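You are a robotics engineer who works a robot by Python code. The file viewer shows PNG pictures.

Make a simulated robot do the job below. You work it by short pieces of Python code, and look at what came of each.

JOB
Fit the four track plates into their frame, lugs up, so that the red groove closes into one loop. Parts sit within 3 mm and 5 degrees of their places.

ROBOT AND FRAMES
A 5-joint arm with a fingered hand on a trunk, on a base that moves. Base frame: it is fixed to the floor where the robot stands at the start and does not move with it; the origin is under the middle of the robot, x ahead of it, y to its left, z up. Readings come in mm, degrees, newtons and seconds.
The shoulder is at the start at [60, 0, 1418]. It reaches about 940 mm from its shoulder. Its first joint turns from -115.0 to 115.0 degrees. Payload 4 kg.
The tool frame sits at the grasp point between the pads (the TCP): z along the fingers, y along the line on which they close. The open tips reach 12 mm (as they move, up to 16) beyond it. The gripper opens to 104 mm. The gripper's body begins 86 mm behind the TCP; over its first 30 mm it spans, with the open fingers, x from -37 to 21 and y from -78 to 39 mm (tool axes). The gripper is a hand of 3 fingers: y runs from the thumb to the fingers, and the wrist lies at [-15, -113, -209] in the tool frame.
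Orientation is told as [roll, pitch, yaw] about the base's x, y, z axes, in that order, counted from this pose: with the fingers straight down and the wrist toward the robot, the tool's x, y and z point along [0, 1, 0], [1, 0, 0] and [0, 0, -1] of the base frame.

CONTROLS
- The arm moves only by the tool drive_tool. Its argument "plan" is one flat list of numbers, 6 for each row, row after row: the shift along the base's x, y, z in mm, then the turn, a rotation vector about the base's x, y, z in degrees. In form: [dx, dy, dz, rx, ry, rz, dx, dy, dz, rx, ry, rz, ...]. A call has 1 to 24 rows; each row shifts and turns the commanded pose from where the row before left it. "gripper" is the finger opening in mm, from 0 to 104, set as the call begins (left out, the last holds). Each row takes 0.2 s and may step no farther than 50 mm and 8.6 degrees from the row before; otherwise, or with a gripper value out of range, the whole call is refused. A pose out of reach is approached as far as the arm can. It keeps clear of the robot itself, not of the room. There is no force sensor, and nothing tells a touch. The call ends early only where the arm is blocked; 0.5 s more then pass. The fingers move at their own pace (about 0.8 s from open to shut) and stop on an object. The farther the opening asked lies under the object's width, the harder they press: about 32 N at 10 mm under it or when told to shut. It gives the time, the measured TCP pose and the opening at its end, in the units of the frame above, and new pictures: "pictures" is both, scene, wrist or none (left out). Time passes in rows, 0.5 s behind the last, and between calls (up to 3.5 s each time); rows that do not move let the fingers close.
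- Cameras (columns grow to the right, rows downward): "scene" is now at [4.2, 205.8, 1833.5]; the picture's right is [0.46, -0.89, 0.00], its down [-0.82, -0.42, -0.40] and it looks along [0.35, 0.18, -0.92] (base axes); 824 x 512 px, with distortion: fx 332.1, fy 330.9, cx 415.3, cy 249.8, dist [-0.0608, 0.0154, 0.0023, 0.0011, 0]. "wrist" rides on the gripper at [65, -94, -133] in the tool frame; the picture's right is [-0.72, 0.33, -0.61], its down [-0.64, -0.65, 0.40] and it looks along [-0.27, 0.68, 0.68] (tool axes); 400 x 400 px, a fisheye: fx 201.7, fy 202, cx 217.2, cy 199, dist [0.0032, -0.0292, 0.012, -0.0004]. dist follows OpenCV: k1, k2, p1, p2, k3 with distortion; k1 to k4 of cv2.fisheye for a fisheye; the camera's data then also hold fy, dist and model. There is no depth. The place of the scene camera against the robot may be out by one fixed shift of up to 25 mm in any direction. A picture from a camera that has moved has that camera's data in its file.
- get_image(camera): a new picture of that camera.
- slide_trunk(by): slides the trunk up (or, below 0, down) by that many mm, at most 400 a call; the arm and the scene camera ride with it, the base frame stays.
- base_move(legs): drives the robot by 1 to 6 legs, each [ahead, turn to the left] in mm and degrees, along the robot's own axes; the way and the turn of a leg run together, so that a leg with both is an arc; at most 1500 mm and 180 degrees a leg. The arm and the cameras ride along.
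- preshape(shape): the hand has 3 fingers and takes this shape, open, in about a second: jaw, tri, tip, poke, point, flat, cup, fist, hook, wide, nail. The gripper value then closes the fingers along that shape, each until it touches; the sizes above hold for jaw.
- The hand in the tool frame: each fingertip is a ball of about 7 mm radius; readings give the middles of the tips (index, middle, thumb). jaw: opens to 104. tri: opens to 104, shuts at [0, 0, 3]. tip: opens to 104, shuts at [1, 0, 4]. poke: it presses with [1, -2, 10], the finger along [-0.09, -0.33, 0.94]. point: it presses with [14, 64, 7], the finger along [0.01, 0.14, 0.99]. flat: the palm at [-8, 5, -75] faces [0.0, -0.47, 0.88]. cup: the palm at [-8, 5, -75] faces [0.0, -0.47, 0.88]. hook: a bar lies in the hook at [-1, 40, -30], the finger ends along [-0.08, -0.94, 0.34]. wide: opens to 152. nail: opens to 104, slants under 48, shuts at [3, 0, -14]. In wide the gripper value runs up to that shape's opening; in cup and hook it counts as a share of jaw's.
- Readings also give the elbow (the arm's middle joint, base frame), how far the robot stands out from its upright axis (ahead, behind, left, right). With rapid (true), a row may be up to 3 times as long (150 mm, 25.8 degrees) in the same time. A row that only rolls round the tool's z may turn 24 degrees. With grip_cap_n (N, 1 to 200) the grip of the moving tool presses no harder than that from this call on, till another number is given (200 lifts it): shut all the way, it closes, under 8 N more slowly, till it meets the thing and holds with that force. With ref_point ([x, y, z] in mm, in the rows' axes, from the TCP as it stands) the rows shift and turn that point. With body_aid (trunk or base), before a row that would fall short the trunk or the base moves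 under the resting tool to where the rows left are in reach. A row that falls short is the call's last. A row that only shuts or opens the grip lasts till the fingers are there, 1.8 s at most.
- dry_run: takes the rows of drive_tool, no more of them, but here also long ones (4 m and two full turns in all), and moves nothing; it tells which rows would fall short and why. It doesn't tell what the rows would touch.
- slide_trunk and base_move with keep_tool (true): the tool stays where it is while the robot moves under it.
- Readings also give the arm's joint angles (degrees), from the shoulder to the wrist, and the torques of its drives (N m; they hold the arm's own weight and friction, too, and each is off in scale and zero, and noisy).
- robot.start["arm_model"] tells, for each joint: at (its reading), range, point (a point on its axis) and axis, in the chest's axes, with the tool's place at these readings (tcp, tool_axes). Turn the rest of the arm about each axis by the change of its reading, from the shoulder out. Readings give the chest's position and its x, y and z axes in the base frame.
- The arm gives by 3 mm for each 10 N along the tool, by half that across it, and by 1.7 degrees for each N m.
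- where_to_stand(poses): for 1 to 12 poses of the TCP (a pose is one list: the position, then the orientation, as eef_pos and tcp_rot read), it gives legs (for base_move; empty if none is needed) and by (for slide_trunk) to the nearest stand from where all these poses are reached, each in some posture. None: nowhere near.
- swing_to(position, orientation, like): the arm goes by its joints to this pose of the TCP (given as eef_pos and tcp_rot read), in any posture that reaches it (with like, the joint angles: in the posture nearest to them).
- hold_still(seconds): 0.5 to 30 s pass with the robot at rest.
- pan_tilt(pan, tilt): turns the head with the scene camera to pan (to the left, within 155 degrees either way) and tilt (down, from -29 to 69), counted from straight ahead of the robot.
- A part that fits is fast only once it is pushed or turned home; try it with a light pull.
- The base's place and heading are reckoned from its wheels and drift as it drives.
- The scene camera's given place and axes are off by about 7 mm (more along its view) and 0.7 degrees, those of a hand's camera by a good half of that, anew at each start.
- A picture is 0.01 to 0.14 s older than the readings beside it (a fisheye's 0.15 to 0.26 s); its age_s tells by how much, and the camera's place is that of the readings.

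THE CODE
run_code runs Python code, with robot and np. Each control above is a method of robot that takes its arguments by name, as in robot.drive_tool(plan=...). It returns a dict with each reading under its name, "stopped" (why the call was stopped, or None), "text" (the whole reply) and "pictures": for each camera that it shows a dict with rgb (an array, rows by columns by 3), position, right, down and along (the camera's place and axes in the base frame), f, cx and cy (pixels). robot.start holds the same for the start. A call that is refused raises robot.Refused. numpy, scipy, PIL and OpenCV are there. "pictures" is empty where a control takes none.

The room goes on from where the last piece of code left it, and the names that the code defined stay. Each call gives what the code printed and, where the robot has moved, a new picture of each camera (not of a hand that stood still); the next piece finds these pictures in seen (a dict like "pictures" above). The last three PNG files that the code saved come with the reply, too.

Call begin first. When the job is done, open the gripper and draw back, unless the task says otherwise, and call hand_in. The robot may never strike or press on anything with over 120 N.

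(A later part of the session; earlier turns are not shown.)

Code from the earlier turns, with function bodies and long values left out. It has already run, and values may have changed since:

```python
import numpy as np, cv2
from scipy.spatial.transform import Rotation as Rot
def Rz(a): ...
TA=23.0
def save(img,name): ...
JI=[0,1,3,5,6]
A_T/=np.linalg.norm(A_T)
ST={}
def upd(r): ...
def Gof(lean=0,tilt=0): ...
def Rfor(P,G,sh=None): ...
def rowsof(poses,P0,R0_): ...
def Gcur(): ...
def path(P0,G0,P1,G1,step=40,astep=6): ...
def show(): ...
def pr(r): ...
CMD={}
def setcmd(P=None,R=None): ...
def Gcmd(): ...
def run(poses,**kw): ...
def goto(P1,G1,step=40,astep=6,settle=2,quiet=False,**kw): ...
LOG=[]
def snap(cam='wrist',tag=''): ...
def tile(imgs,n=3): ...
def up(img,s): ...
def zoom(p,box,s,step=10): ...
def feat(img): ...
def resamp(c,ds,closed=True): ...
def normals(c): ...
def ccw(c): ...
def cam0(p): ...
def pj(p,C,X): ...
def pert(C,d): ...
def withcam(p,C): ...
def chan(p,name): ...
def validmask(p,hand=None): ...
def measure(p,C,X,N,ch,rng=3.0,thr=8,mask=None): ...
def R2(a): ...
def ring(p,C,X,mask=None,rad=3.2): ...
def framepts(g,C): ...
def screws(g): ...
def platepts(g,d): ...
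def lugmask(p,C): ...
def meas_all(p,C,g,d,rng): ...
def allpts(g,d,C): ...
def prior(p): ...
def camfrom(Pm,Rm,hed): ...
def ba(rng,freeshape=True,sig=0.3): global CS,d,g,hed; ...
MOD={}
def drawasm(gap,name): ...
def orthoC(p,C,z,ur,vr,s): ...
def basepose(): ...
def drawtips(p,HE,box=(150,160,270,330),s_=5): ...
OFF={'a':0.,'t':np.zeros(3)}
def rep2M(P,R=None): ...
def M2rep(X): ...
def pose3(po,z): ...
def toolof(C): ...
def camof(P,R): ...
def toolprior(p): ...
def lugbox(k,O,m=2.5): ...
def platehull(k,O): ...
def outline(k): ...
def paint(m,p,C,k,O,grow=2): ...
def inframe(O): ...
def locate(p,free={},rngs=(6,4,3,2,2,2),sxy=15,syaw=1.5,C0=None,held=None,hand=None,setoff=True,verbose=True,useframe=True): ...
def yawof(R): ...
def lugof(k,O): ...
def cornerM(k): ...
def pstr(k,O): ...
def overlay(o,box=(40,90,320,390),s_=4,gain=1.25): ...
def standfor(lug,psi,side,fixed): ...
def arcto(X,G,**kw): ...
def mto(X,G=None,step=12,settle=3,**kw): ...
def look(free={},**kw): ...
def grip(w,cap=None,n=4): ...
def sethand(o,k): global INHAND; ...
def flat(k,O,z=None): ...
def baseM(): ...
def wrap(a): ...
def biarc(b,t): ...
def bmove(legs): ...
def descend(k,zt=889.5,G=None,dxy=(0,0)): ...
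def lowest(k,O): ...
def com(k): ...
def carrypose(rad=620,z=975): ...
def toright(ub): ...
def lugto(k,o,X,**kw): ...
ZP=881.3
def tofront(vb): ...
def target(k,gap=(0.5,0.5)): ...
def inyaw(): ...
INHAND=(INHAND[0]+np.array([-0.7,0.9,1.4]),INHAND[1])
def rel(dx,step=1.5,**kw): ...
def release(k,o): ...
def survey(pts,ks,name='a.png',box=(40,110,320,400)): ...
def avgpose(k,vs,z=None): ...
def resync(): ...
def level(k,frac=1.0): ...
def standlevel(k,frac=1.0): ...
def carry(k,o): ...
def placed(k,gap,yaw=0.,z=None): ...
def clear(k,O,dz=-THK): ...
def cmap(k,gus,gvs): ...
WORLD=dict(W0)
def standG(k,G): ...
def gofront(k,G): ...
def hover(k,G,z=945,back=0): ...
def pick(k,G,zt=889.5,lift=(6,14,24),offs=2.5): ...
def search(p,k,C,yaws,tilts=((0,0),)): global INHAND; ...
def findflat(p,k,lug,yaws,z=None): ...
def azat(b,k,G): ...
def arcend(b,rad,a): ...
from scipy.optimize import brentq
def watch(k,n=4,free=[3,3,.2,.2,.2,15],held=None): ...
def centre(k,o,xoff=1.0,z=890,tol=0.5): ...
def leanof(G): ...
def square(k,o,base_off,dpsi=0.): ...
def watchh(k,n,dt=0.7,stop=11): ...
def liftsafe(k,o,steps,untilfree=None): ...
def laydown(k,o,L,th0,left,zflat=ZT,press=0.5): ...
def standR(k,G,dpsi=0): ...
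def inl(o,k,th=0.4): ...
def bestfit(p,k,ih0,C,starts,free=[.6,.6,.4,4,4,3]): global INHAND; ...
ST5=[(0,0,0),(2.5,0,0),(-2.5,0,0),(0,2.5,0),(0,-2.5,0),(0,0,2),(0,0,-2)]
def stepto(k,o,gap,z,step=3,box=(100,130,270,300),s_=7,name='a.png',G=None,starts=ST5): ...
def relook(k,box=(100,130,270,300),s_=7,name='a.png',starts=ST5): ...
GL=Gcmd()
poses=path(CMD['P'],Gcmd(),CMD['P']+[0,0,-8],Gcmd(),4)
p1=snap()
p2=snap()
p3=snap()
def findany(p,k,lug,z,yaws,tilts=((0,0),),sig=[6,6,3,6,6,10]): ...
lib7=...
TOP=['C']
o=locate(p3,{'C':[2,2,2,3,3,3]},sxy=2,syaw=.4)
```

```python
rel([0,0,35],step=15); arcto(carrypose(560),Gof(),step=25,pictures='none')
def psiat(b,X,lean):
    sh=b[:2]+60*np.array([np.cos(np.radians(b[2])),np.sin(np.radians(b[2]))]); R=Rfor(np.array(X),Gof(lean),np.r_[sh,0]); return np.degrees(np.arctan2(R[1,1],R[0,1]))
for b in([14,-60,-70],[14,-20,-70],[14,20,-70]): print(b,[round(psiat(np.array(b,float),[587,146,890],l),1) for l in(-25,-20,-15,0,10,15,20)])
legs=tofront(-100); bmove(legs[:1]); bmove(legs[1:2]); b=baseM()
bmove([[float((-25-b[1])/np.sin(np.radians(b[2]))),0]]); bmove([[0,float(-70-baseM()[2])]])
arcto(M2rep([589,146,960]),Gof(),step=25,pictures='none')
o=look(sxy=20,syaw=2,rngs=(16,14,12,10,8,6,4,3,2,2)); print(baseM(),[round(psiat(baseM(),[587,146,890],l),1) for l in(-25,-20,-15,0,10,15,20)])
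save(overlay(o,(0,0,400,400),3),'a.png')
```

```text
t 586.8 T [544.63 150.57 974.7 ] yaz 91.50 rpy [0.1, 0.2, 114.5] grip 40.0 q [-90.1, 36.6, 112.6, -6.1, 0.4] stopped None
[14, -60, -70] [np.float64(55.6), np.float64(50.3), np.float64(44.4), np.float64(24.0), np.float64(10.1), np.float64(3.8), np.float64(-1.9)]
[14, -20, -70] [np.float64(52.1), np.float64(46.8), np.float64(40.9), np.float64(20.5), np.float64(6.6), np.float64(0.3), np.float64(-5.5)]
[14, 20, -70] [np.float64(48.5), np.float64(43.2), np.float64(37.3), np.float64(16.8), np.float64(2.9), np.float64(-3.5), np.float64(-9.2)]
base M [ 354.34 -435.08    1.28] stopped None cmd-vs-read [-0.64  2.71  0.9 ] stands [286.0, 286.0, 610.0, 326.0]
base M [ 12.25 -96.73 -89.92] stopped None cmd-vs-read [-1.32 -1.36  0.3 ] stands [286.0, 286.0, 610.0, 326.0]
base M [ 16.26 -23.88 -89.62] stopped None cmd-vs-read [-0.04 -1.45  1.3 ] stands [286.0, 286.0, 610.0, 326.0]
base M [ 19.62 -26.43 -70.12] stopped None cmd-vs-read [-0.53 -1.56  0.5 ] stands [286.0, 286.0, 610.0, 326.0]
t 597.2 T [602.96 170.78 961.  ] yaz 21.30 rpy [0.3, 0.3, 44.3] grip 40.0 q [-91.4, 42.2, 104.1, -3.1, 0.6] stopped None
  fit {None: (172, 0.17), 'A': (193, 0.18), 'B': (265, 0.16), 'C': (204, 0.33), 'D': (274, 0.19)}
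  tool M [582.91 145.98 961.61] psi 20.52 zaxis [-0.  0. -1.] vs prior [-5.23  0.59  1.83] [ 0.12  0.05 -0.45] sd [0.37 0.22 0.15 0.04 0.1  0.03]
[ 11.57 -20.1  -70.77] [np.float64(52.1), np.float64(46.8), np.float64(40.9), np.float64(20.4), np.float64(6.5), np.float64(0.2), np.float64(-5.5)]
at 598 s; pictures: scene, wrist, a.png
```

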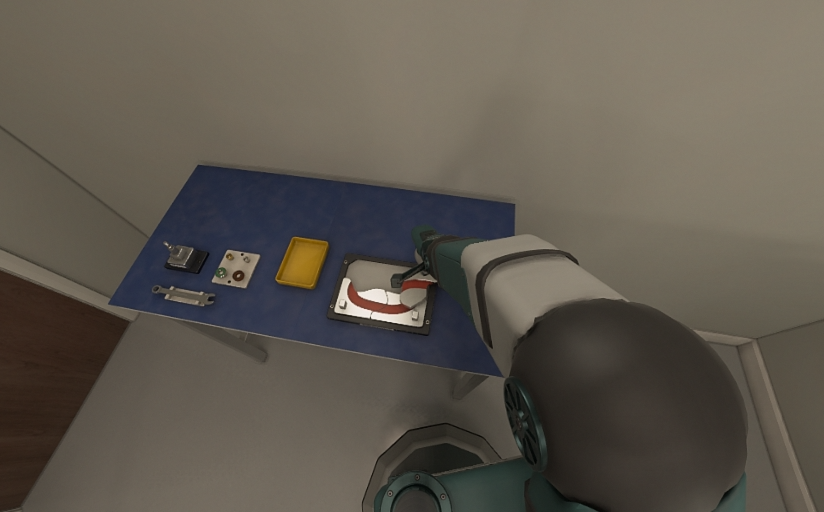

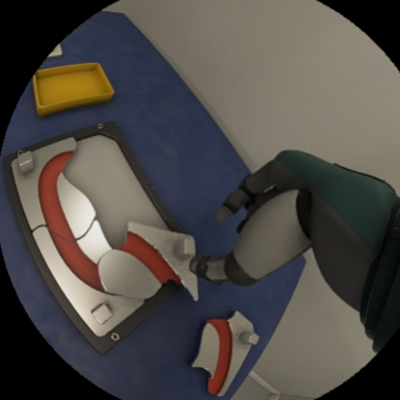

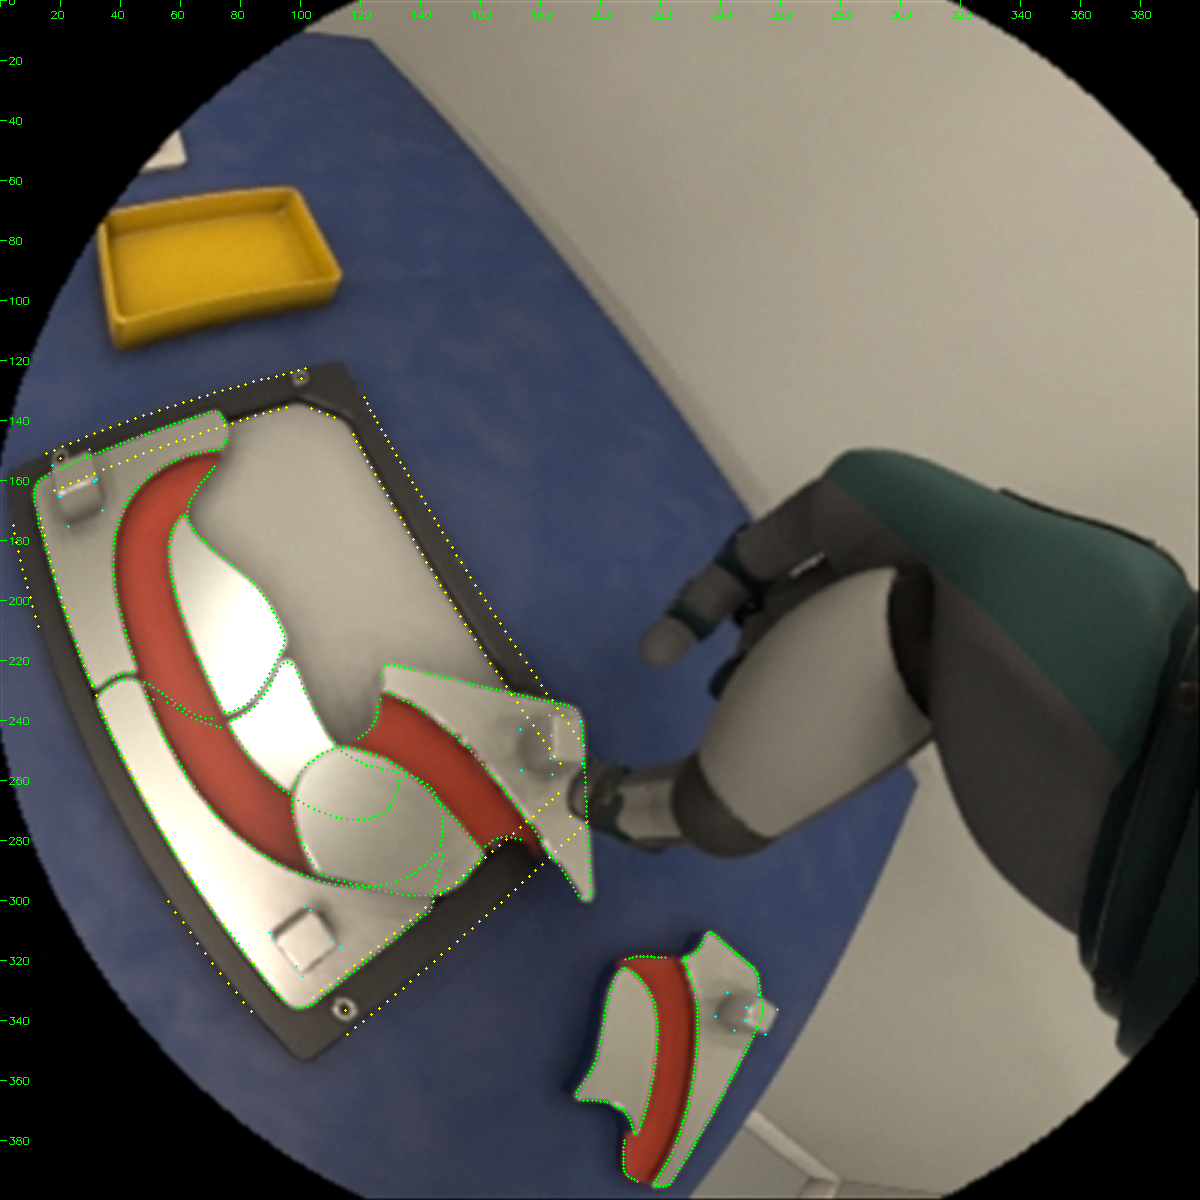

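```python
PIN=np.array([0.5,-0.5,3.5])
def gpoint(k,O): return O[0]+O[1]@np.r_[MOD[k]['lug'],11.]
def pinchposes(X,G,step=3,astep=2):
    """move the point between the fingertips to X (model frame) and the attitude to G"""
    p0=CMD['P']+CMD['R']@PIN; p1=M2rep(X); G0_=Gcmd(); rv=Rot.from_matrix(G@G0_.T).as_rotvec()
    n=int(max(1,np.ceil(np.linalg.norm(p1-p0)/step),np.ceil(np.degrees(np.linalg.norm(rv))/astep))); out=[]
    for t in np.arange(1,n+1)/n:
        G_=Rot.from_rotvec(rv*t).as_matrix()@G0_; a=G_@A_T; G_=Rz(-np.degrees(np.arctan2(a[1],a[0])))@G_
        q=p0+t*(p1-p0); R=Rfor(q,G_); P=q-R@PIN; out.append((P,Rfor(P,G_)))
    return out
def pinchto(X,G=None,step=3,astep=2,settle=3,**kw):
    poses=pinchposes(np.array(X,float),Gcmd() if G is None else G,step,astep); return run(poses+poses[-1:]*settle,pictures='none',**kw)
def pinchof(o): return o['tool'][0]+o['tool'][1]@PIN
def leanfor(psi,X,tilt=0):
    q=M2rep(X)
    def f(l):
        R=Rz(OFF['a']-TA)@Rfor(q,Gof(l,tilt)); return np.degrees(np.arctan2(R[1,1],R[0,1]))-psi
    return brentq(f,-35,35)
o=look({'C':[1,1,.7,1.5,1.5,1]},sxy=3,syaw=.5); WORLD['C']=o['O']['C']
X=gpoint('C',WORLD['C']); want=yawof(WORLD['C'][1]); l=leanfor(want,X); print(l)
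pinchto(X+[0,0,45],Gof(l),step=10,astep=3); o=look({'C':[.7,.7,.5,1,1,1]},sxy=4,syaw=.6); WORLD['C']=o['O']['C']
X=gpoint('C',WORLD['C']); l=leanfor(yawof(WORLD['C'][1]),X)
for dz in(22,9,0,0):
    pinchto(X+[0,0,dz],Gof(l),step=6); o=look(sxy=3,syaw=.5,verbose=False); print(pinchof(o)-X-[0,0,dz],o['psi'])
save(overlay(o,(90,130,270,310),6),'a.png')
```

```text
fit {None: (172, 0.19), 'A': (196, 0.18), 'B': (265, 0.17), 'C': (203, 0.21), 'D': (274, 0.18)}
  tool M [582.98 145.85 961.62] psi 20.52 zaxis [-0.  0. -1.] vs prior [ 0.66 -0.84  0.27] [0.15 0.07 0.2 ] sd [0.39 0.24 0.16 0.04 0.1  0.03]
   C lug [589.71 145.12 890.56] yaw 49.76 slope(u,v) [-4.88  1.25] gap(u,v) [-14.6   24.14] sd [0.19 0.3  0.37 0.41 0.63 0.23]
-22.85230746354189
  fit {None: (161, 0.21), 'A': (200, 0.19), 'B': (257, 0.27), 'C': (204, 0.21), 'D': (217, 0.17)}
  tool M [591.1  145.14 949.32] psi 49.99 zaxis [ 0.3  -0.25 -0.92] vs prior [ 0.82 -2.45 -0.47] [ 0.16 -0.29  0.37] sd [0.25 0.18 0.17 0.04 0.08 0.03]
   C lug [589.64 145.13 890.68] yaw 49.70 slope(u,v) [-4.79  1.4 ] gap(u,v) [-14.54  24.13] sd [0.24 0.23 0.26 0.24 0.34 0.21]
[ 1.26 -0.36 -0.95] 49.59990120957426
[ 0.23 -0.73 -0.69] 49.575812665451906
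[0.55 0.43 0.66] 49.58318331704844
[-0.2   0.38  0.4 ] 49.59559007801724
at 609 s; pictures: scene, wrist, a.png
```

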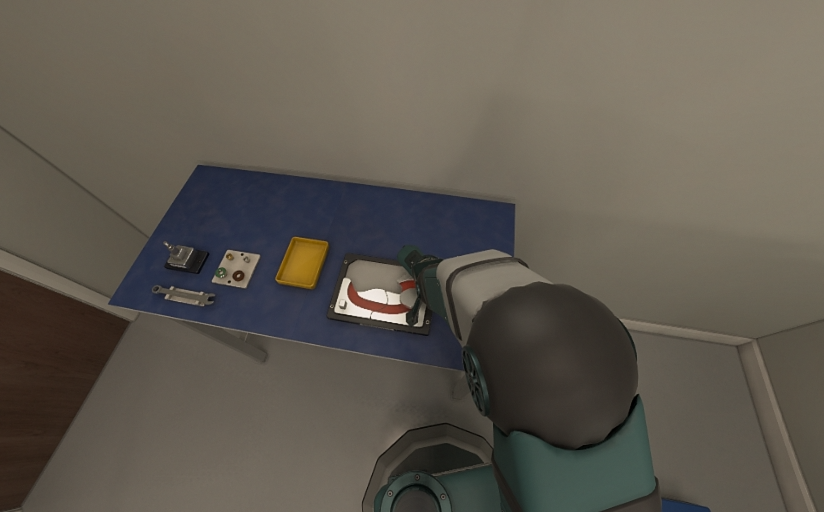

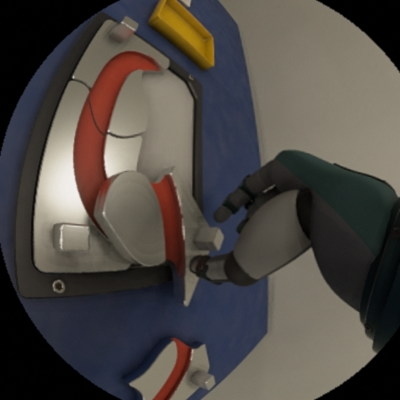

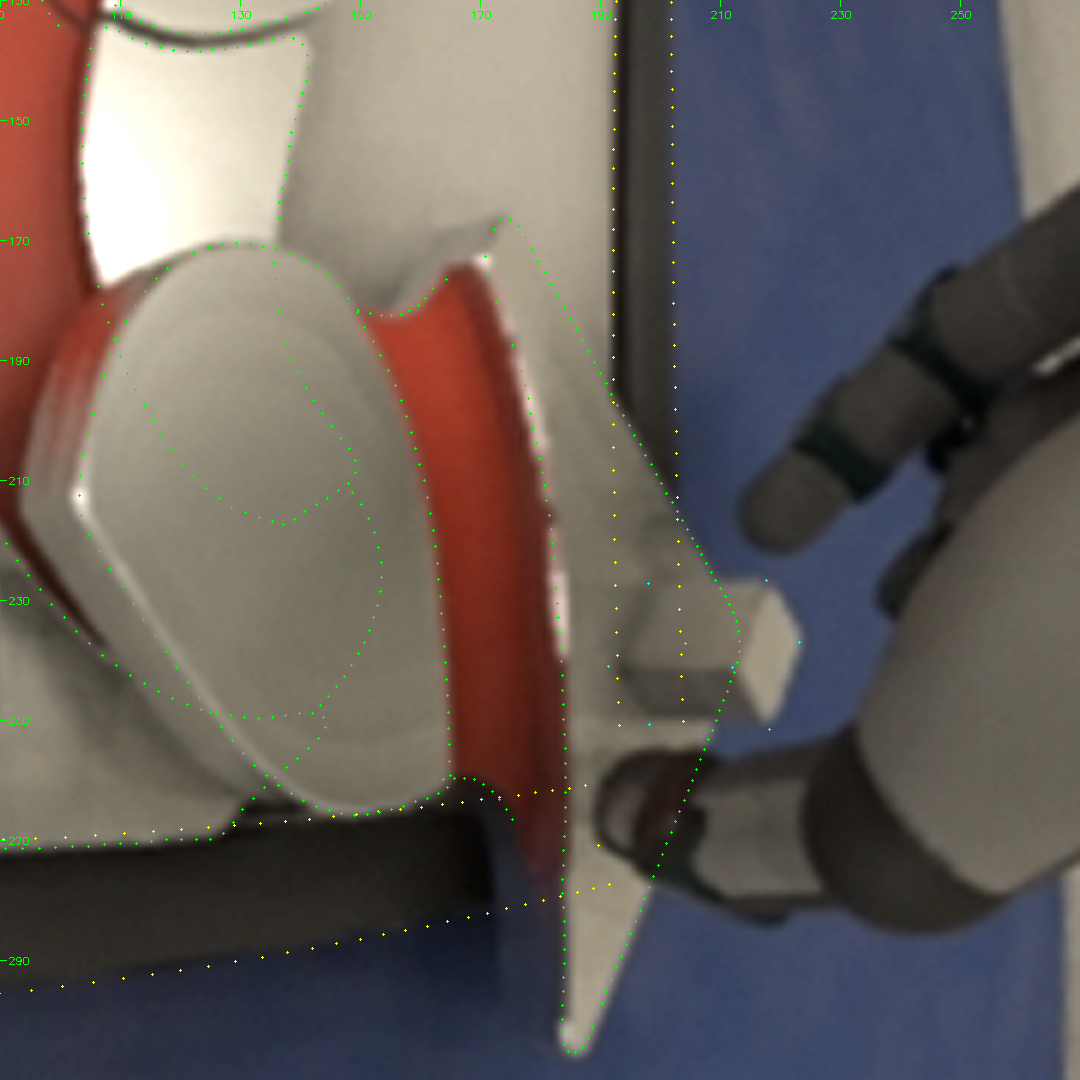

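```python
def track(k,pred,sig=(1.5,1.5,1,4,4,5),yaws=(0,3,-3),box=(70,130,280,330),s_=5,name='a.png',tilts=((0,0),)):
    upd(robot.hold_still(seconds=0.5)); p=snap(); res=[]; c=gpoint(k,pred); C=None
    for y in yaws:
      for t in tilts:
        dR=Rot.from_rotvec(np.radians([t[0],t[1],y])).as_matrix(); WORLD[k]=(c+dR@(pred[0]-c),dR@pred[1])
        o=locate(p,{k:list(sig)},sxy=3,syaw=.5,setoff=False,verbose=False,rngs=(5,4,3,2,2)); res.append((inl(o,k),o))
    res.sort(key=lambda x:-x[0]); o=res[0][1]; WORLD[k]=o['O'][k]
    o=locate(p,{k:list(sig)},sxy=3,syaw=.5,C0=o['C'],verbose=False,rngs=(2,2)); O=WORLD[k]=o['O'][k]; f=ST['fingertips']
    print([int(r[0]) for r in res],pstr(k,O),'psi %.1f'%o['psi'],'low %.1f'%lowest(k,O)); print('     pinch-gp',pinchof(o)-gpoint(k,O),'grip',ST['grip_width'],f[0][0],f[2][0],'clear',clear(k,O),'tq',[ST['joint torques'][i] for i in JI])
    save(overlay(o,box,s_),name); o['score']=res[0][0]; return o
def hingeto(k,o,X,psi,tilt=0,step=2,**kw):
    """bring the lug's grasp point to X and the pinch line to psi; the plate may hinge"""
    O=o['O'][k]; Xp=np.array(X,float)+pinchof(o)-gpoint(k,O); dpsi=psi-o['psi']
    pinchto(Xp,Gof(leanfor(psi,Xp,tilt),tilt),step=step,astep=1.5)
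    c=gpoint(k,O); dR=Rz(dpsi); return track(k,(np.array(X)+dR@(O[0]-c),dR@O[1]),**kw)
def swing(): f=ST['fingertips']; return abs(f[0][0]-f[2][0])>4
grip(24); grip(0,cap=10,n=6)
o=track('C',WORLD['C'])
X=gpoint('C',WORLD['C']); X[2]+=2
o=hingeto('C',o,X,49.6)
for psi in(40,30,20):
    if swing() or o['score']<60: break
    o=hingeto('C',o,[587,145.5,X[2]],psi,yaws=(0,4,8,-3))
```

```text
grip 24.7 [[0.4, 18.0, 3.9], [-9.3, -4.3, -46.8], [0.0, -20.0, 3.0]]
grip 12.3 [[0.9, 11.3, 4.5], [-8.8, -2.9, -56.2], [0.0, -14.6, 2.6]]
[135, 135, 134] lug [589.   145.6  891.35] yaw 50.22 slope(u,v) [-5.19  0.92] gap(u,v) [-13.86  24.86] psi 49.6 low 888.8
     pinch-gp [ 0.45 -0.26 -0.34] grip 12.3 0.9 0.0 clear {'wu': -9.85, 'wv': -34.3} tq [-0.96, -20.34, -4.77, -0.82, 0.12]
[128, 128, 128] lug [588.71 145.46 892.61] yaw 50.10 slope(u,v) [-3.78  0.83] gap(u,v) [-13.63  24.68] psi 49.6 low 890.8
     pinch-gp [ 0.36 -0.22 -0.17] grip 12.2 0.9 0.0 clear {'wu': -9.87, 'wv': -34.42} tq [-0.89, -20.59, -4.43, -0.78, 0.1]
[130, 130, 130, 129] lug [586.3  145.06 892.13] yaw 39.60 slope(u,v) [-2.41  2.06] gap(u,v) [-11.21  18.5 ] psi 40.4 low 890.8
     pinch-gp [-0.3   0.67  0.74] grip 12.1 0.9 0.9 clear {'wu': -7.7, 'wv': -29.97} tq [-0.55, -21.72, -4.84, -0.79, 0.17]
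[127, 127, 127, 126] lug [587.16 146.   893.58] yaw 30.56 slope(u,v) [-0.81  0.78] gap(u,v) [-11.22  14.51] psi 30.0 low 893.1
     pinch-gp [-0.31  1.39  0.75] grip 12.1 0.9 0.9 clear {'wu': -8.3, 'wv': -24.09} tq [-0.78, -21.67, -5.74, -0.87, 0.17]
[143, 142, 142, 141] lug [586.18 145.31 894.9 ] yaw 21.60 slope(u,v) [-0.52 -0.24] gap(u,v) [-8.61  9.14] psi 19.8 low 894.6
     pinch-gp [-0.    1.24  0.28] grip 12.3 0.9 0.3 clear {'B': 5.46, 'wu': -6.3, 'wv': -18.78} tq [-0.31, -21.52, -5.28, -0.88, 0.19]
at 623 s; pictures: scene, wrist, a.png
```

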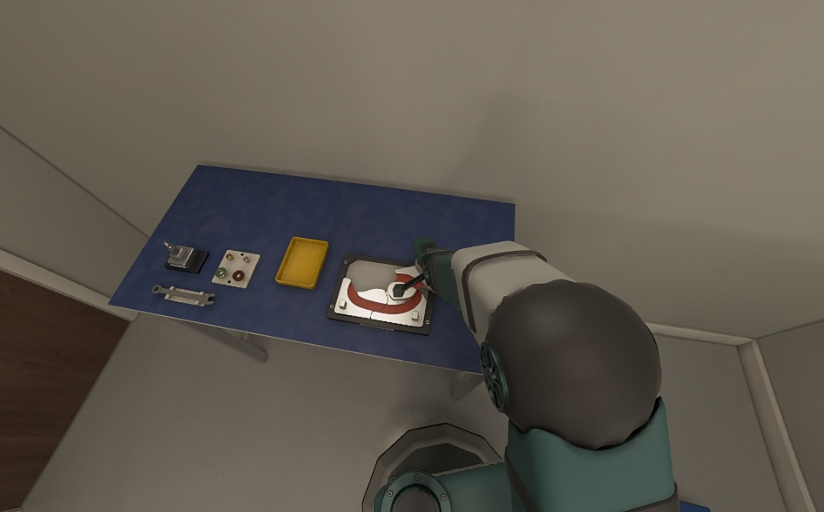

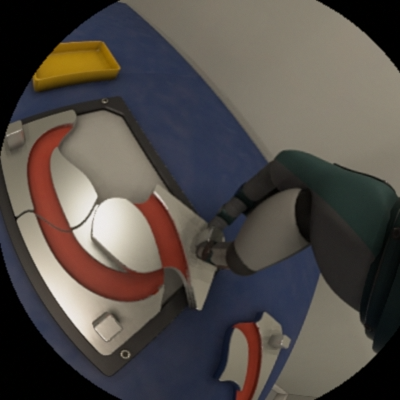

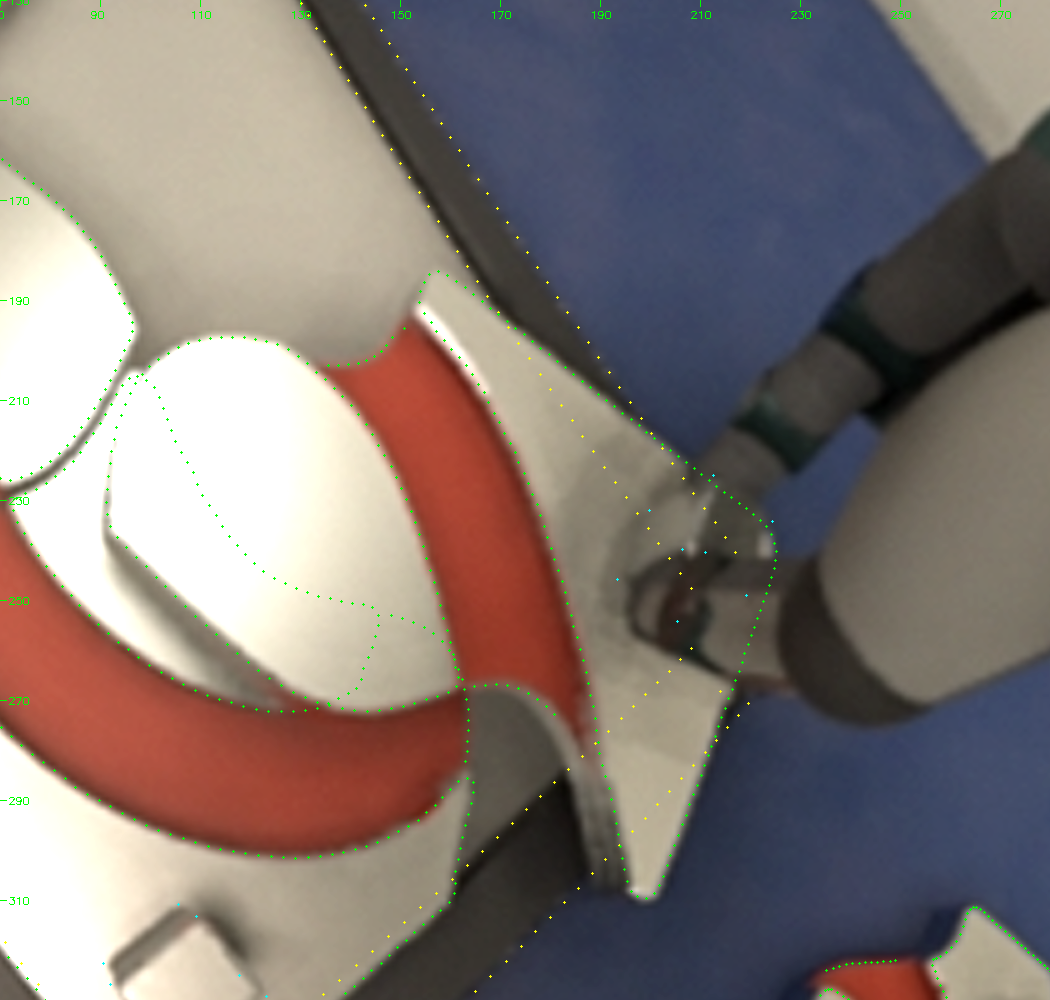

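```python
THK=12.0
for psi in(12,6):
    if swing() or o['score']<60: break
    o=hingeto('C',o,[585,145.7,904.5],psi,yaws=(0,3,-3),tilts=((0,0),(-5,0)))
```

```text
[155, 155, 155, 155, 155, 155] lug [583.57 146.81 892.66] yaw 14.98 slope(u,v) [-2.12  1.24] gap(u,v) [-4.3   7.38] psi 12.0 low 891.4
     pinch-gp [-0.24  1.52  0.56] grip 12.2 0.9 0.3 clear {'B': 1.01, 'wu': -2.24, 'wv': -11.8} tq [-0.91, -21.1, -5.1, -0.84, 0.22]
[173, 173, 172, 172, 172, 172] lug [584.53 145.87 893.84] yaw 5.51 slope(u,v) [-2.29 -1.38] gap(u,v) [-2.3   2.17] psi 6.0 low 891.7
     pinch-gp [0.64 1.47 0.08] grip 12.8 0.9 0.8 clear {'A': -5.14, 'B': 2.52, 'wu': -1.18, 'wv': -5.2} tq [-0.7, -21.46, -4.9, -0.98, 0.19]
at 628 s; pictures: scene, wrist, a.png
```

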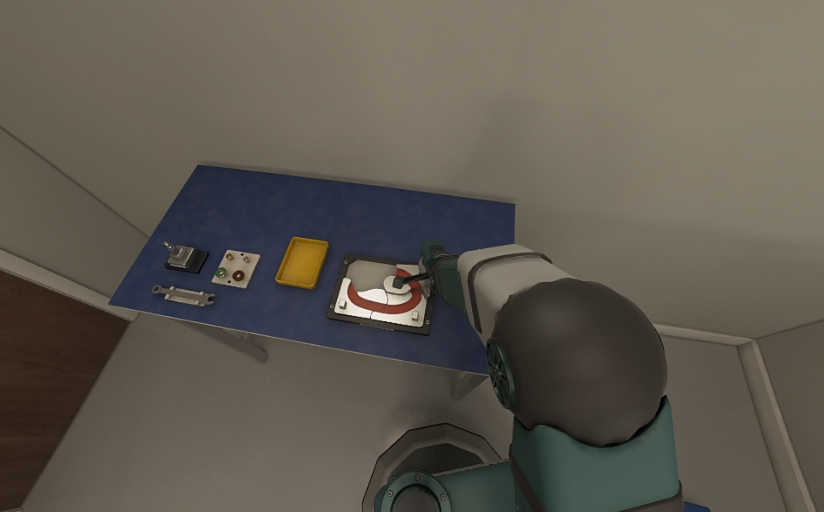

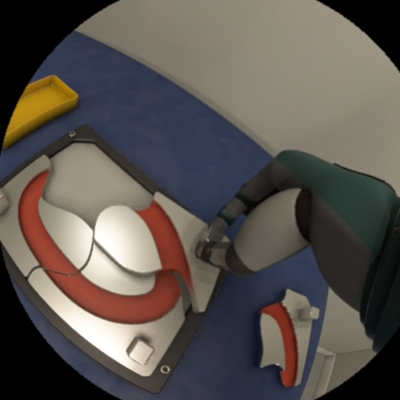

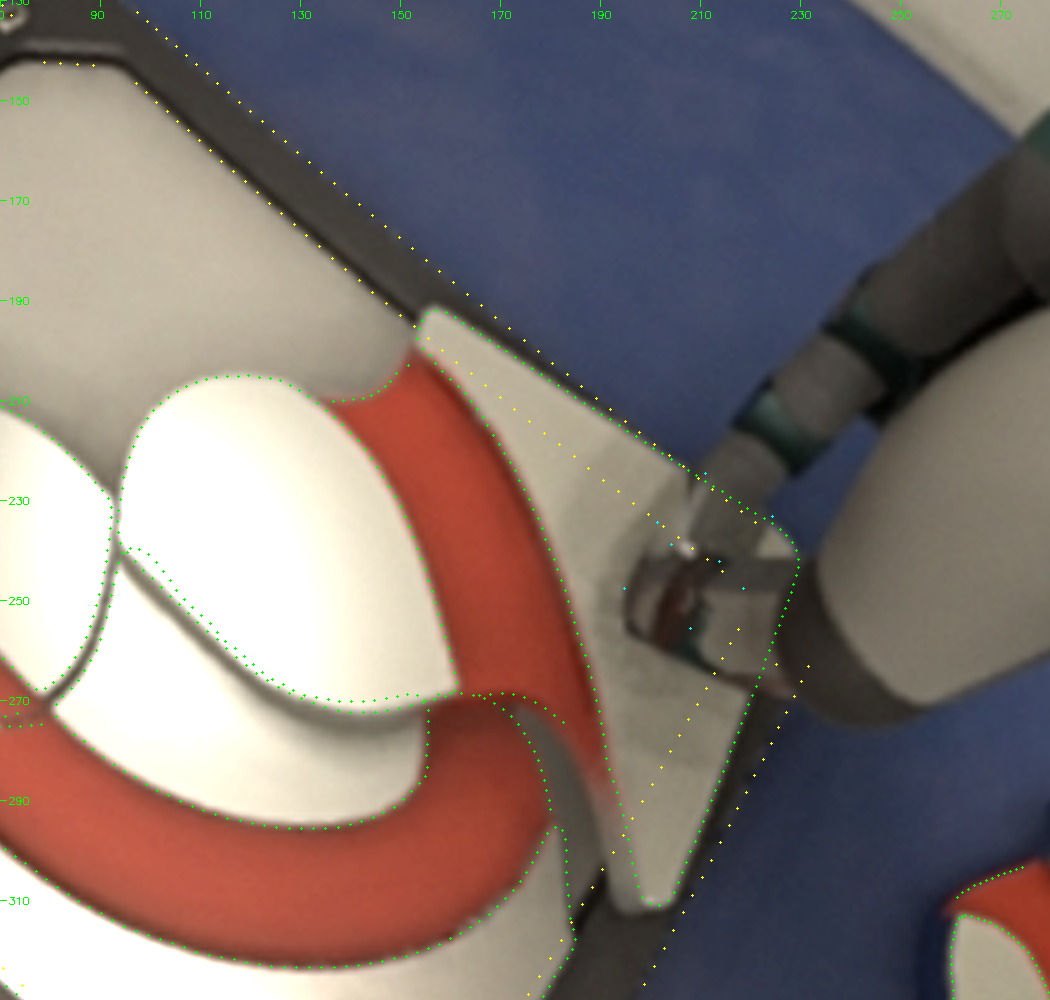

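```python
print(target('C',np.array([0,0.3])))
o=hingeto('C',o,[584.8,146.8,904],0.8,yaws=(0,2,-2),tilts=((0,0),(-3,0),(-6,0)))
```

```text
[584.29 146.26]
[172, 172, 172, 172, 172, 172, 171, 171, 171] lug [586.36 145.44 892.21] yaw -0.45 slope(u,v) [ 3.69 -5.34] gap(u,v) [-1.7  -0.59] psi 0.7 low 881.2
     pinch-gp [0.2  1.54 0.59] grip 10.9 1.5 -0.3 clear {'A': 1.96, 'wu': -3.35, 'wv': -1.58} tq [-0.47, -21.36, -4.54, -1.02, 0.12]
at 630 s; pictures: scene, wrist, a.png
```

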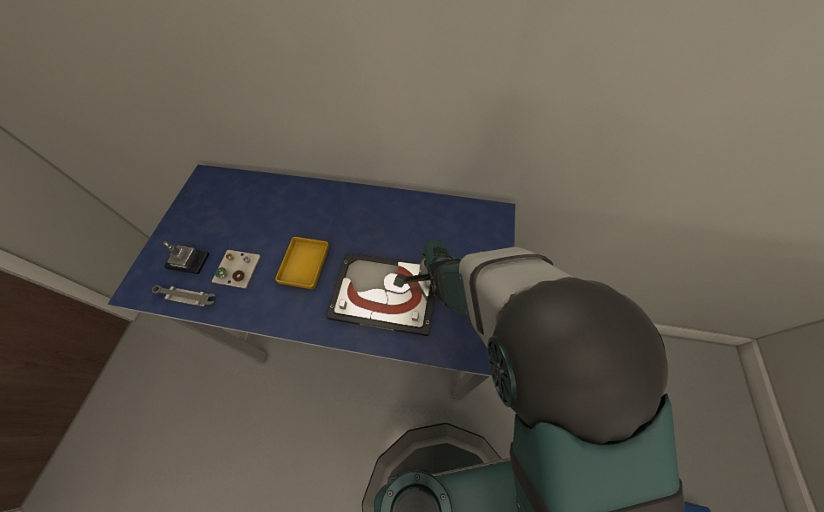

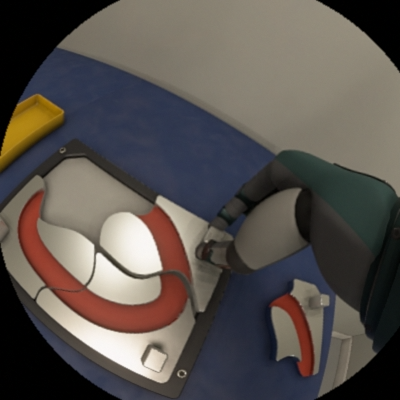

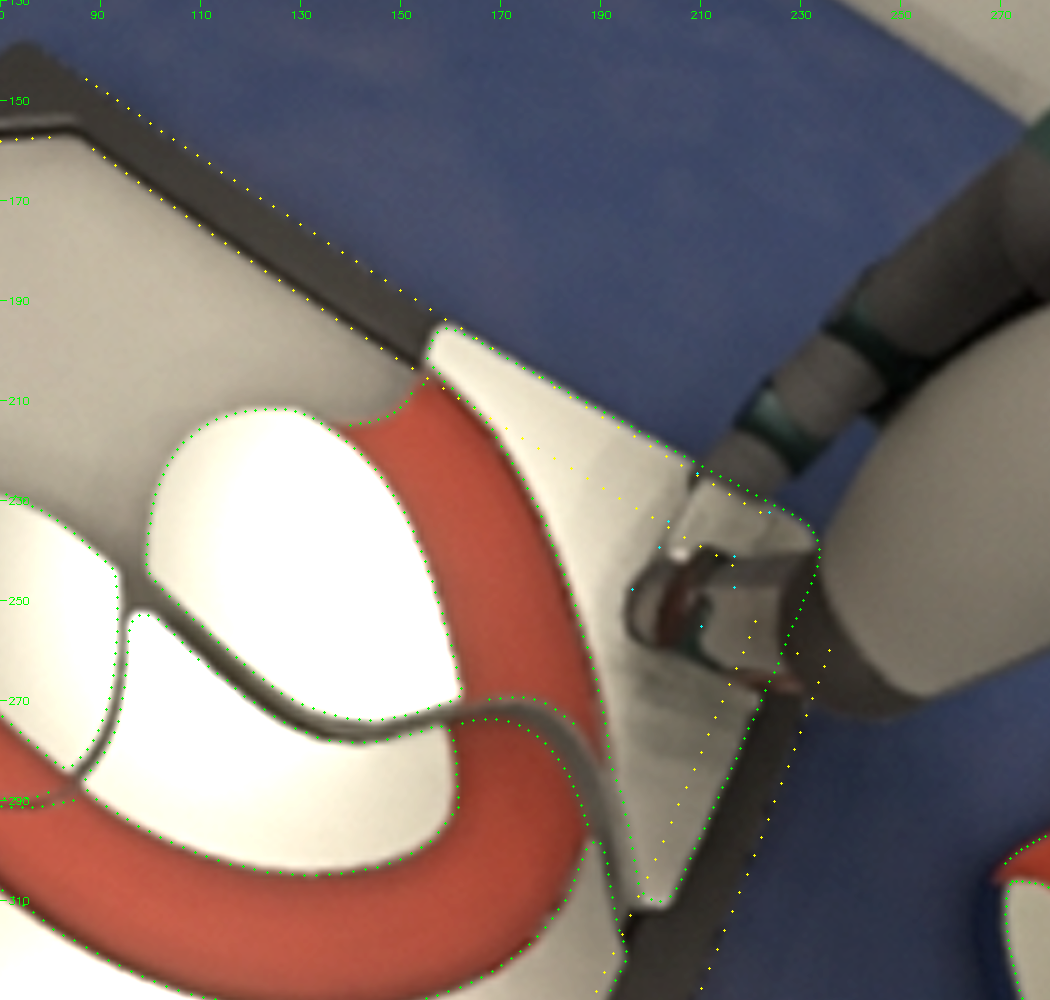

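```python
print(gpoint('C',o['O']['C']))
o=hingeto('C',o,[583.3,147.3,901.5],0.5,step=1.5,yaws=(0,1.5,-1.5))
o=hingeto('C',o,[583.5,147.2,898],0.3,step=1.5,yaws=(0,1.5,-1.5),tilts=((0,0),(2,0)))
```

```text
[585.65 146.47 903.14]
[167, 167, 167] lug [584.37 146.11 890.72] yaw -0.55 slope(u,v) [ 2.82 -4.83] gap(u,v) [0.26 0.02] psi 0.2 low 881.2
     pinch-gp [0.21 1.61 0.78] grip 10.9 0.2 1.5 clear {'A': 0.8, 'wu': -1.21, 'wv': -0.86} tq [-0.62, -21.69, -5.02, -1.0, 0.17]
[162, 161, 161, 161, 161, 161] lug [583.98 147.12 887.12] yaw 0.32 slope(u,v) [ 1.17 -3.21] gap(u,v) [0.22 1.32] psi 0.2 low 881.3
     pinch-gp [-0.25  1.72  0.59] grip 11.5 1.5 0.0 clear {'A': 0.34, 'B': 3.11, 'wu': -0.05, 'wv': 0.42} tq [-0.63, -21.74, -4.8, -0.95, 0.24]
at 634 s; pictures: scene, wrist, a.png
```

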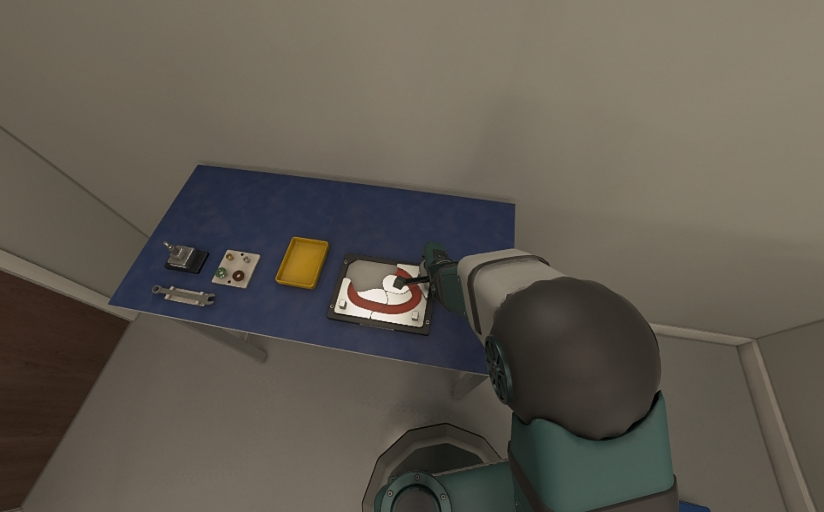

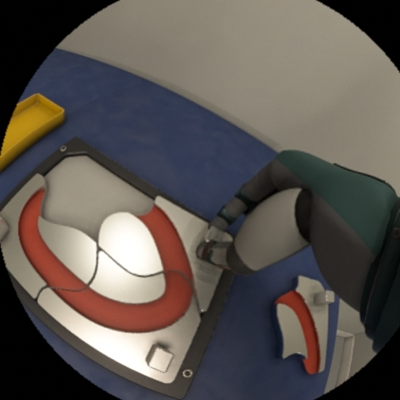

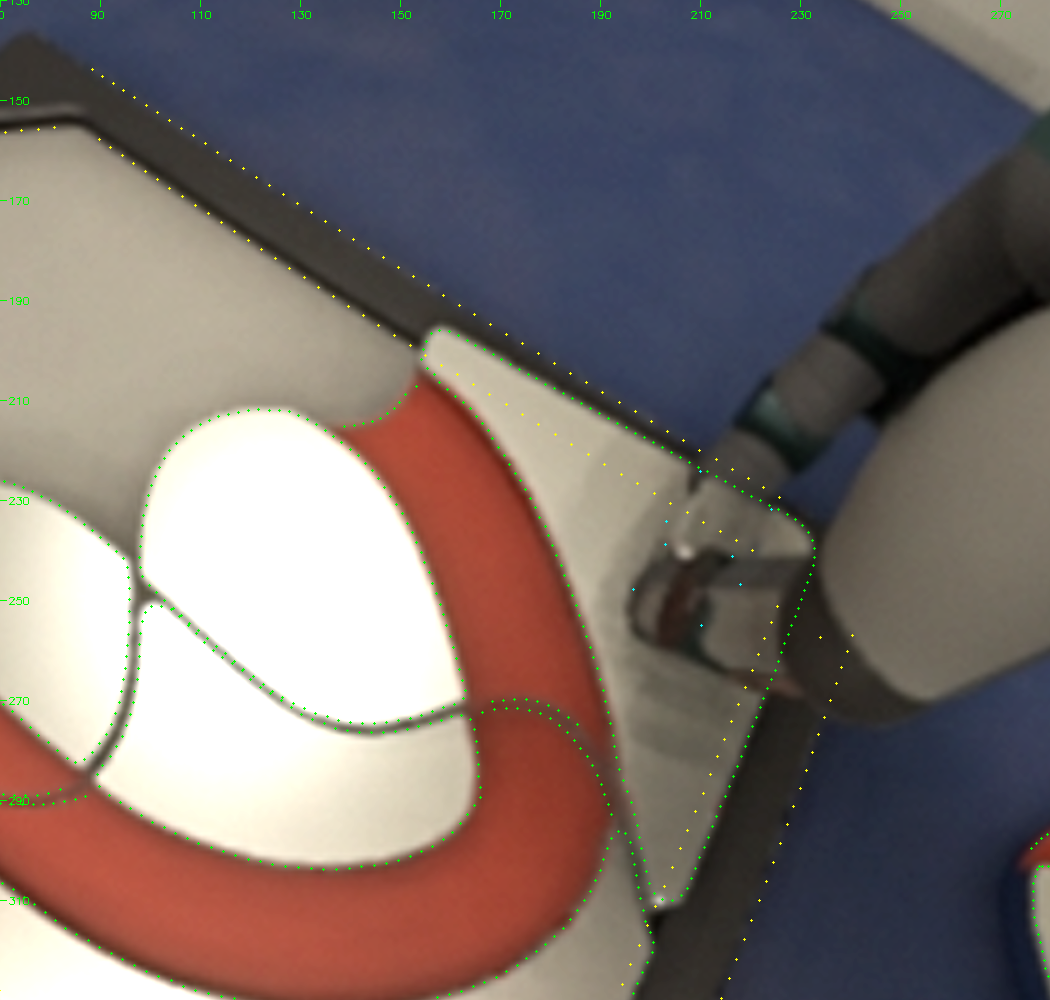

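```python
o=hingeto('C',o,[583.7,147.0,895],0.3,step=1.5,yaws=(0,1,-1),tilts=((0,0),(2,0)))
o=hingeto('C',o,[583.9,146.6,891.8],0.3,step=1.5,yaws=(0,1,-1),tilts=((0,0),(2,0)))
```

```text
[155, 155, 155, 155, 155, 155] lug [583.24 146.54 883.93] yaw -0.46 slope(u,v) [ 0.18 -1.84] gap(u,v) [1.24 0.41] psi 0.1 low 880.9
     pinch-gp [-0.39  1.37  0.6 ] grip 11.6 1.5 0.0 clear {'A': -0.46, 'B': 2.89, 'wu': 0.67, 'wv': 0.05} tq [0.11, -21.66, -4.54, -0.96, 0.16]
[160, 160, 160, 160, 160, 160] lug [584.1  146.48 882.84] yaw -0.27 slope(u,v) [ 0.11 -1.23] gap(u,v) [0.3  0.42] psi 0.1 low 880.8
     pinch-gp [-0.22  0.88  0.61] grip 11.6 1.5 1.3 clear {'A': 0.13, 'B': 3.32, 'wu': -0.04, 'wv': 0.13} tq [1.29, -20.56, -3.98, -0.8, 0.08]
at 637 s; pictures: scene, wrist, a.png
```

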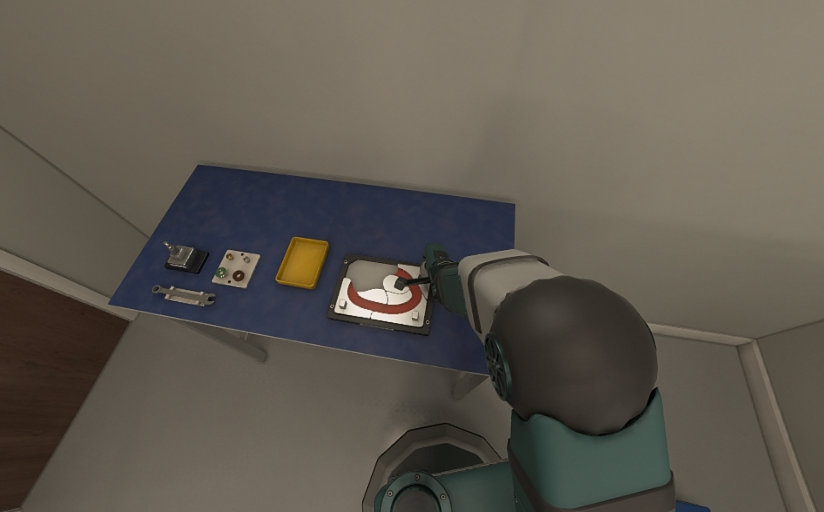

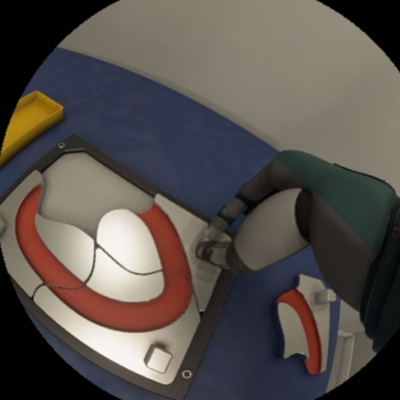

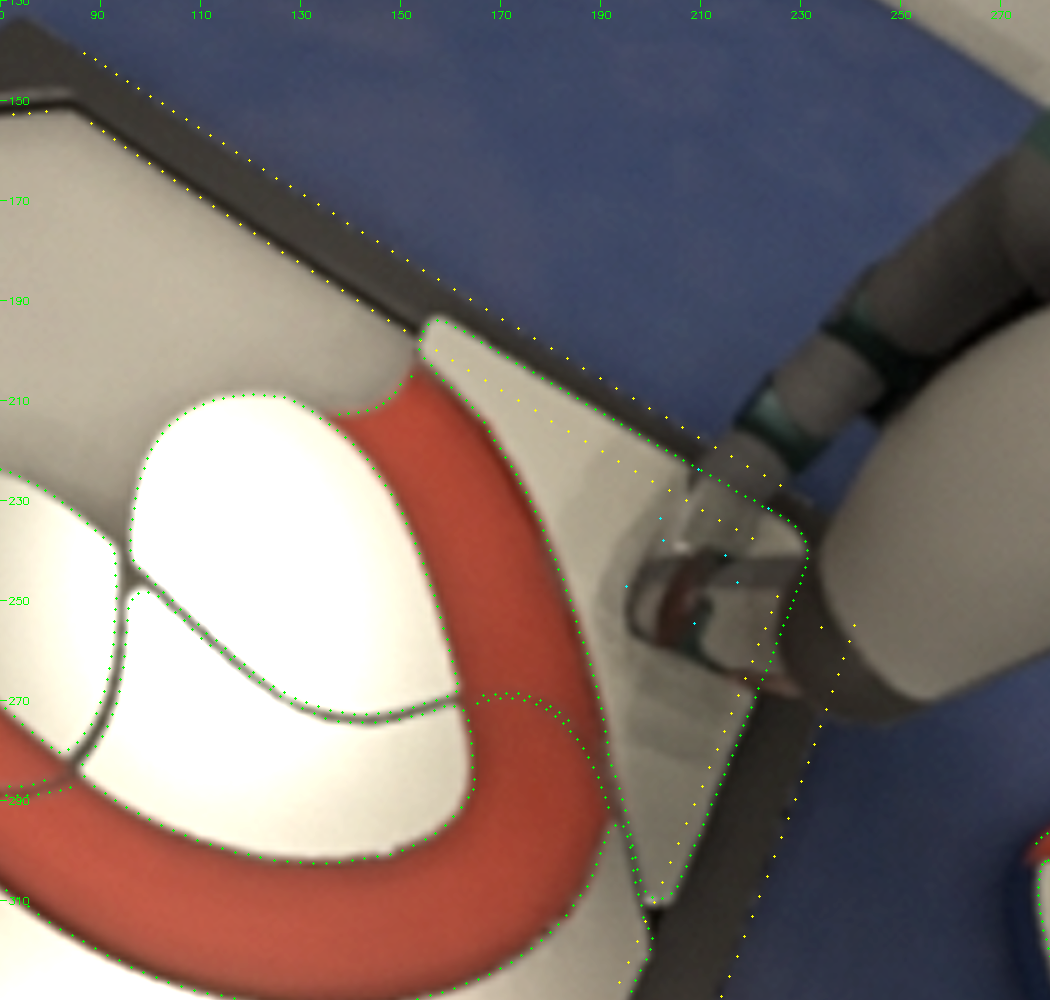

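```python
rel([0.8,0.3,-1.8]); o=track('C',WORLD['C'],yaws=(0,))
grip(22,n=3); grip(40,n=3); rel([0,0,40],step=8); TOP[0]=None
WORLD['C']=flat('C',WORLD['C'],ZP)
mto([600,170,940],Gof(),step=10,astep=3)
def survey(pts,ks,name='a.png',box=(20,110,300,400),sig=[1.5,1.5,1.5,1.5,1.5,2]):
    vs=[]
    for X in pts:
        mto(X,step=25); o=look({k:sig for k in ks},sxy=3,syaw=.5); vs.append(o)
    save(tile([overlay(v,box,3) for v in vs[:4]],2),name); return vs
vs=survey([[600,170,940],[620,130,940],[570,130,940],[600,220,940]],'ABC')
```

```text
[164] lug [584.53 146.45 883.01] yaw -0.30 slope(u,v) [ 0.3  -1.18] gap(u,v) [-0.11  0.38] psi 0.1 low 881.0
     pinch-gp [ 0.25  1.48 -0.2 ] grip 11.6 1.5 -0.7 clear {'A': 0.37, 'B': 3.63, 'wu': -0.52, 'wv': 0.11} tq [-0.32, -17.99, -3.85, -0.51, 0.05]
grip 21.2 [[-0.6, 18.0, 3.9], [-8.1, -5.2, -49.0], [-0.2, -18.9, 3.2]]
grip 38.1 [[0.5, 26.7, 4.1], [-8.4, -4.0, -48.0], [-0.1, -27.4, 2.4]]
  fit {None: (161, 0.14), 'A': (291, 0.26), 'B': (256, 0.13), 'C': (219, 0.15), 'D': (208, 0.17)}
  tool M [599.24 168.82 937.91] psi 22.23 zaxis [-0.  0. -1.] vs prior [-0.35 -1.5  -1.76] [ 0.1  -0.02  0.08] sd [0.56 0.42 0.24 0.07 0.14 0.05]
   A lug [476.05 143.86 881.45] yaw 0.20 slope(u,v) [-1.04 -0.58] gap(u,v) [0.2  0.04] sd [0.22 0.32 0.44 0.49 0.47 0.13]
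   B lug [476.   315.53 881.52] yaw 0.62 slope(u,v) [-0.02  0.59] gap(u,v) [-0.21  0.14] sd [0.31 0.31 0.51 0.38 0.54 0.16]
   C lug [584.7  146.11 882.41] yaw -0.10 slope(u,v) [ 0.19 -0.66] gap(u,v) [-0.37  0.11] sd [0.3  0.29 0.41 0.58 0.44 0.26]
  fit {None: (145, 0.13), 'A': (218, 0.18), 'B': (161, 0.13), 'C': (242, 0.15), 'D': (228, 0.16)}
  tool M [619.43 129.88 940.  ] psi 18.40 zaxis [-0.  0. -1.] vs prior [-0.   -0.63 -0.56] [ 0.07 -0.04  0.2 ] sd [0.57 0.36 0.21 0.06 0.15 0.05]
   A lug [475.5  144.24 882.06] yaw 0.15 slope(u,v) [-0.91 -0.57] gap(u,v) [-0.38  0.44] sd [0.27 0.39 0.84 0.84 0.73 0.18]
   B lug [475.93 316.66 880.35] yaw 0.45 slope(u,v) [0.1  1.31] gap(u,v) [-0.23 -1.04] sd [0.37 0.44 0.86 0.5  0.86 0.2 ]
   C lug [585.   146.12 881.5 ] yaw 0.13 slope(u,v) [0.16 0.18] gap(u,v) [-0.76  0.21] sd [0.24 0.24 0.45 0.51 0.51 0.18]
  fit {None: (151, 0.15), 'A': (288, 0.22), 'B': (266, 0.19), 'C': (216, 0.18), 'D': (274, 0.12)}
  tool M [570.52 130.72 938.37] psi 19.84 zaxis [-0.  0. -1.] vs prior [ 1.21  0.17 -0.78] [ 0.16 -0.02  0.  ] sd [0.5  0.38 0.28 0.06 0.13 0.05]
   A lug [476.25 143.96 881.  ] yaw 0.34 slope(u,v) [-0.38  0.13] gap(u,v) [0.44 0.09] sd [0.22 0.3  0.6  0.52 0.5  0.14]
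   B lug [475.99 315.45 881.73] yaw 0.66 slope(u,v) [0.12 0.58] gap(u,v) [-0.24  0.23] sd [0.3  0.37 0.57 0.35 0.46 0.17]
   C lug [585.2  146.17 881.92] yaw 0.28 slope(u,v) [ 0.05 -0.14] gap(u,v) [-1.01  0.32] sd [0.31 0.26 0.48 0.5  0.42 0.24]
  fit {None: (152, 0.16), 'A': (249, 0.25), 'B': (258, 0.15), 'C': (184, 0.15), 'D': (129, 0.16)}
  tool M [599.33 219.86 939.77] psi 26.32 zaxis [-0.  0. -1.] vs prior [ 0.02 -0.91  0.77] [ 0.06 -0.03  0.  ] sd [0.64 0.66 0.32 0.11 0.16 0.07]
   A lug [476.22 143.79 881.42] yaw 0.07 slope(u,v) [-1.16 -1.01] gap(u,v) [0.33 0.02] sd [0.28 0.4  0.54 0.49 0.66 0.15]
   B lug [476.28 315.56 881.12] yaw 0.39 slope(u,v) [0.42 0.18] gap(u,v) [0.15 0.03] sd [0.34 0.39 0.57 0.43 0.55 0.14]
   C lug [585.08 145.84 881.66] yaw 0.12 slope(u,v) [ 0.29 -0.55] gap(u,v) [-0.83 -0.07] sd [0.35 0.32 0.42 0.5  0.51 0.27]
at 652 s; pictures: scene, wrist, a.png
```

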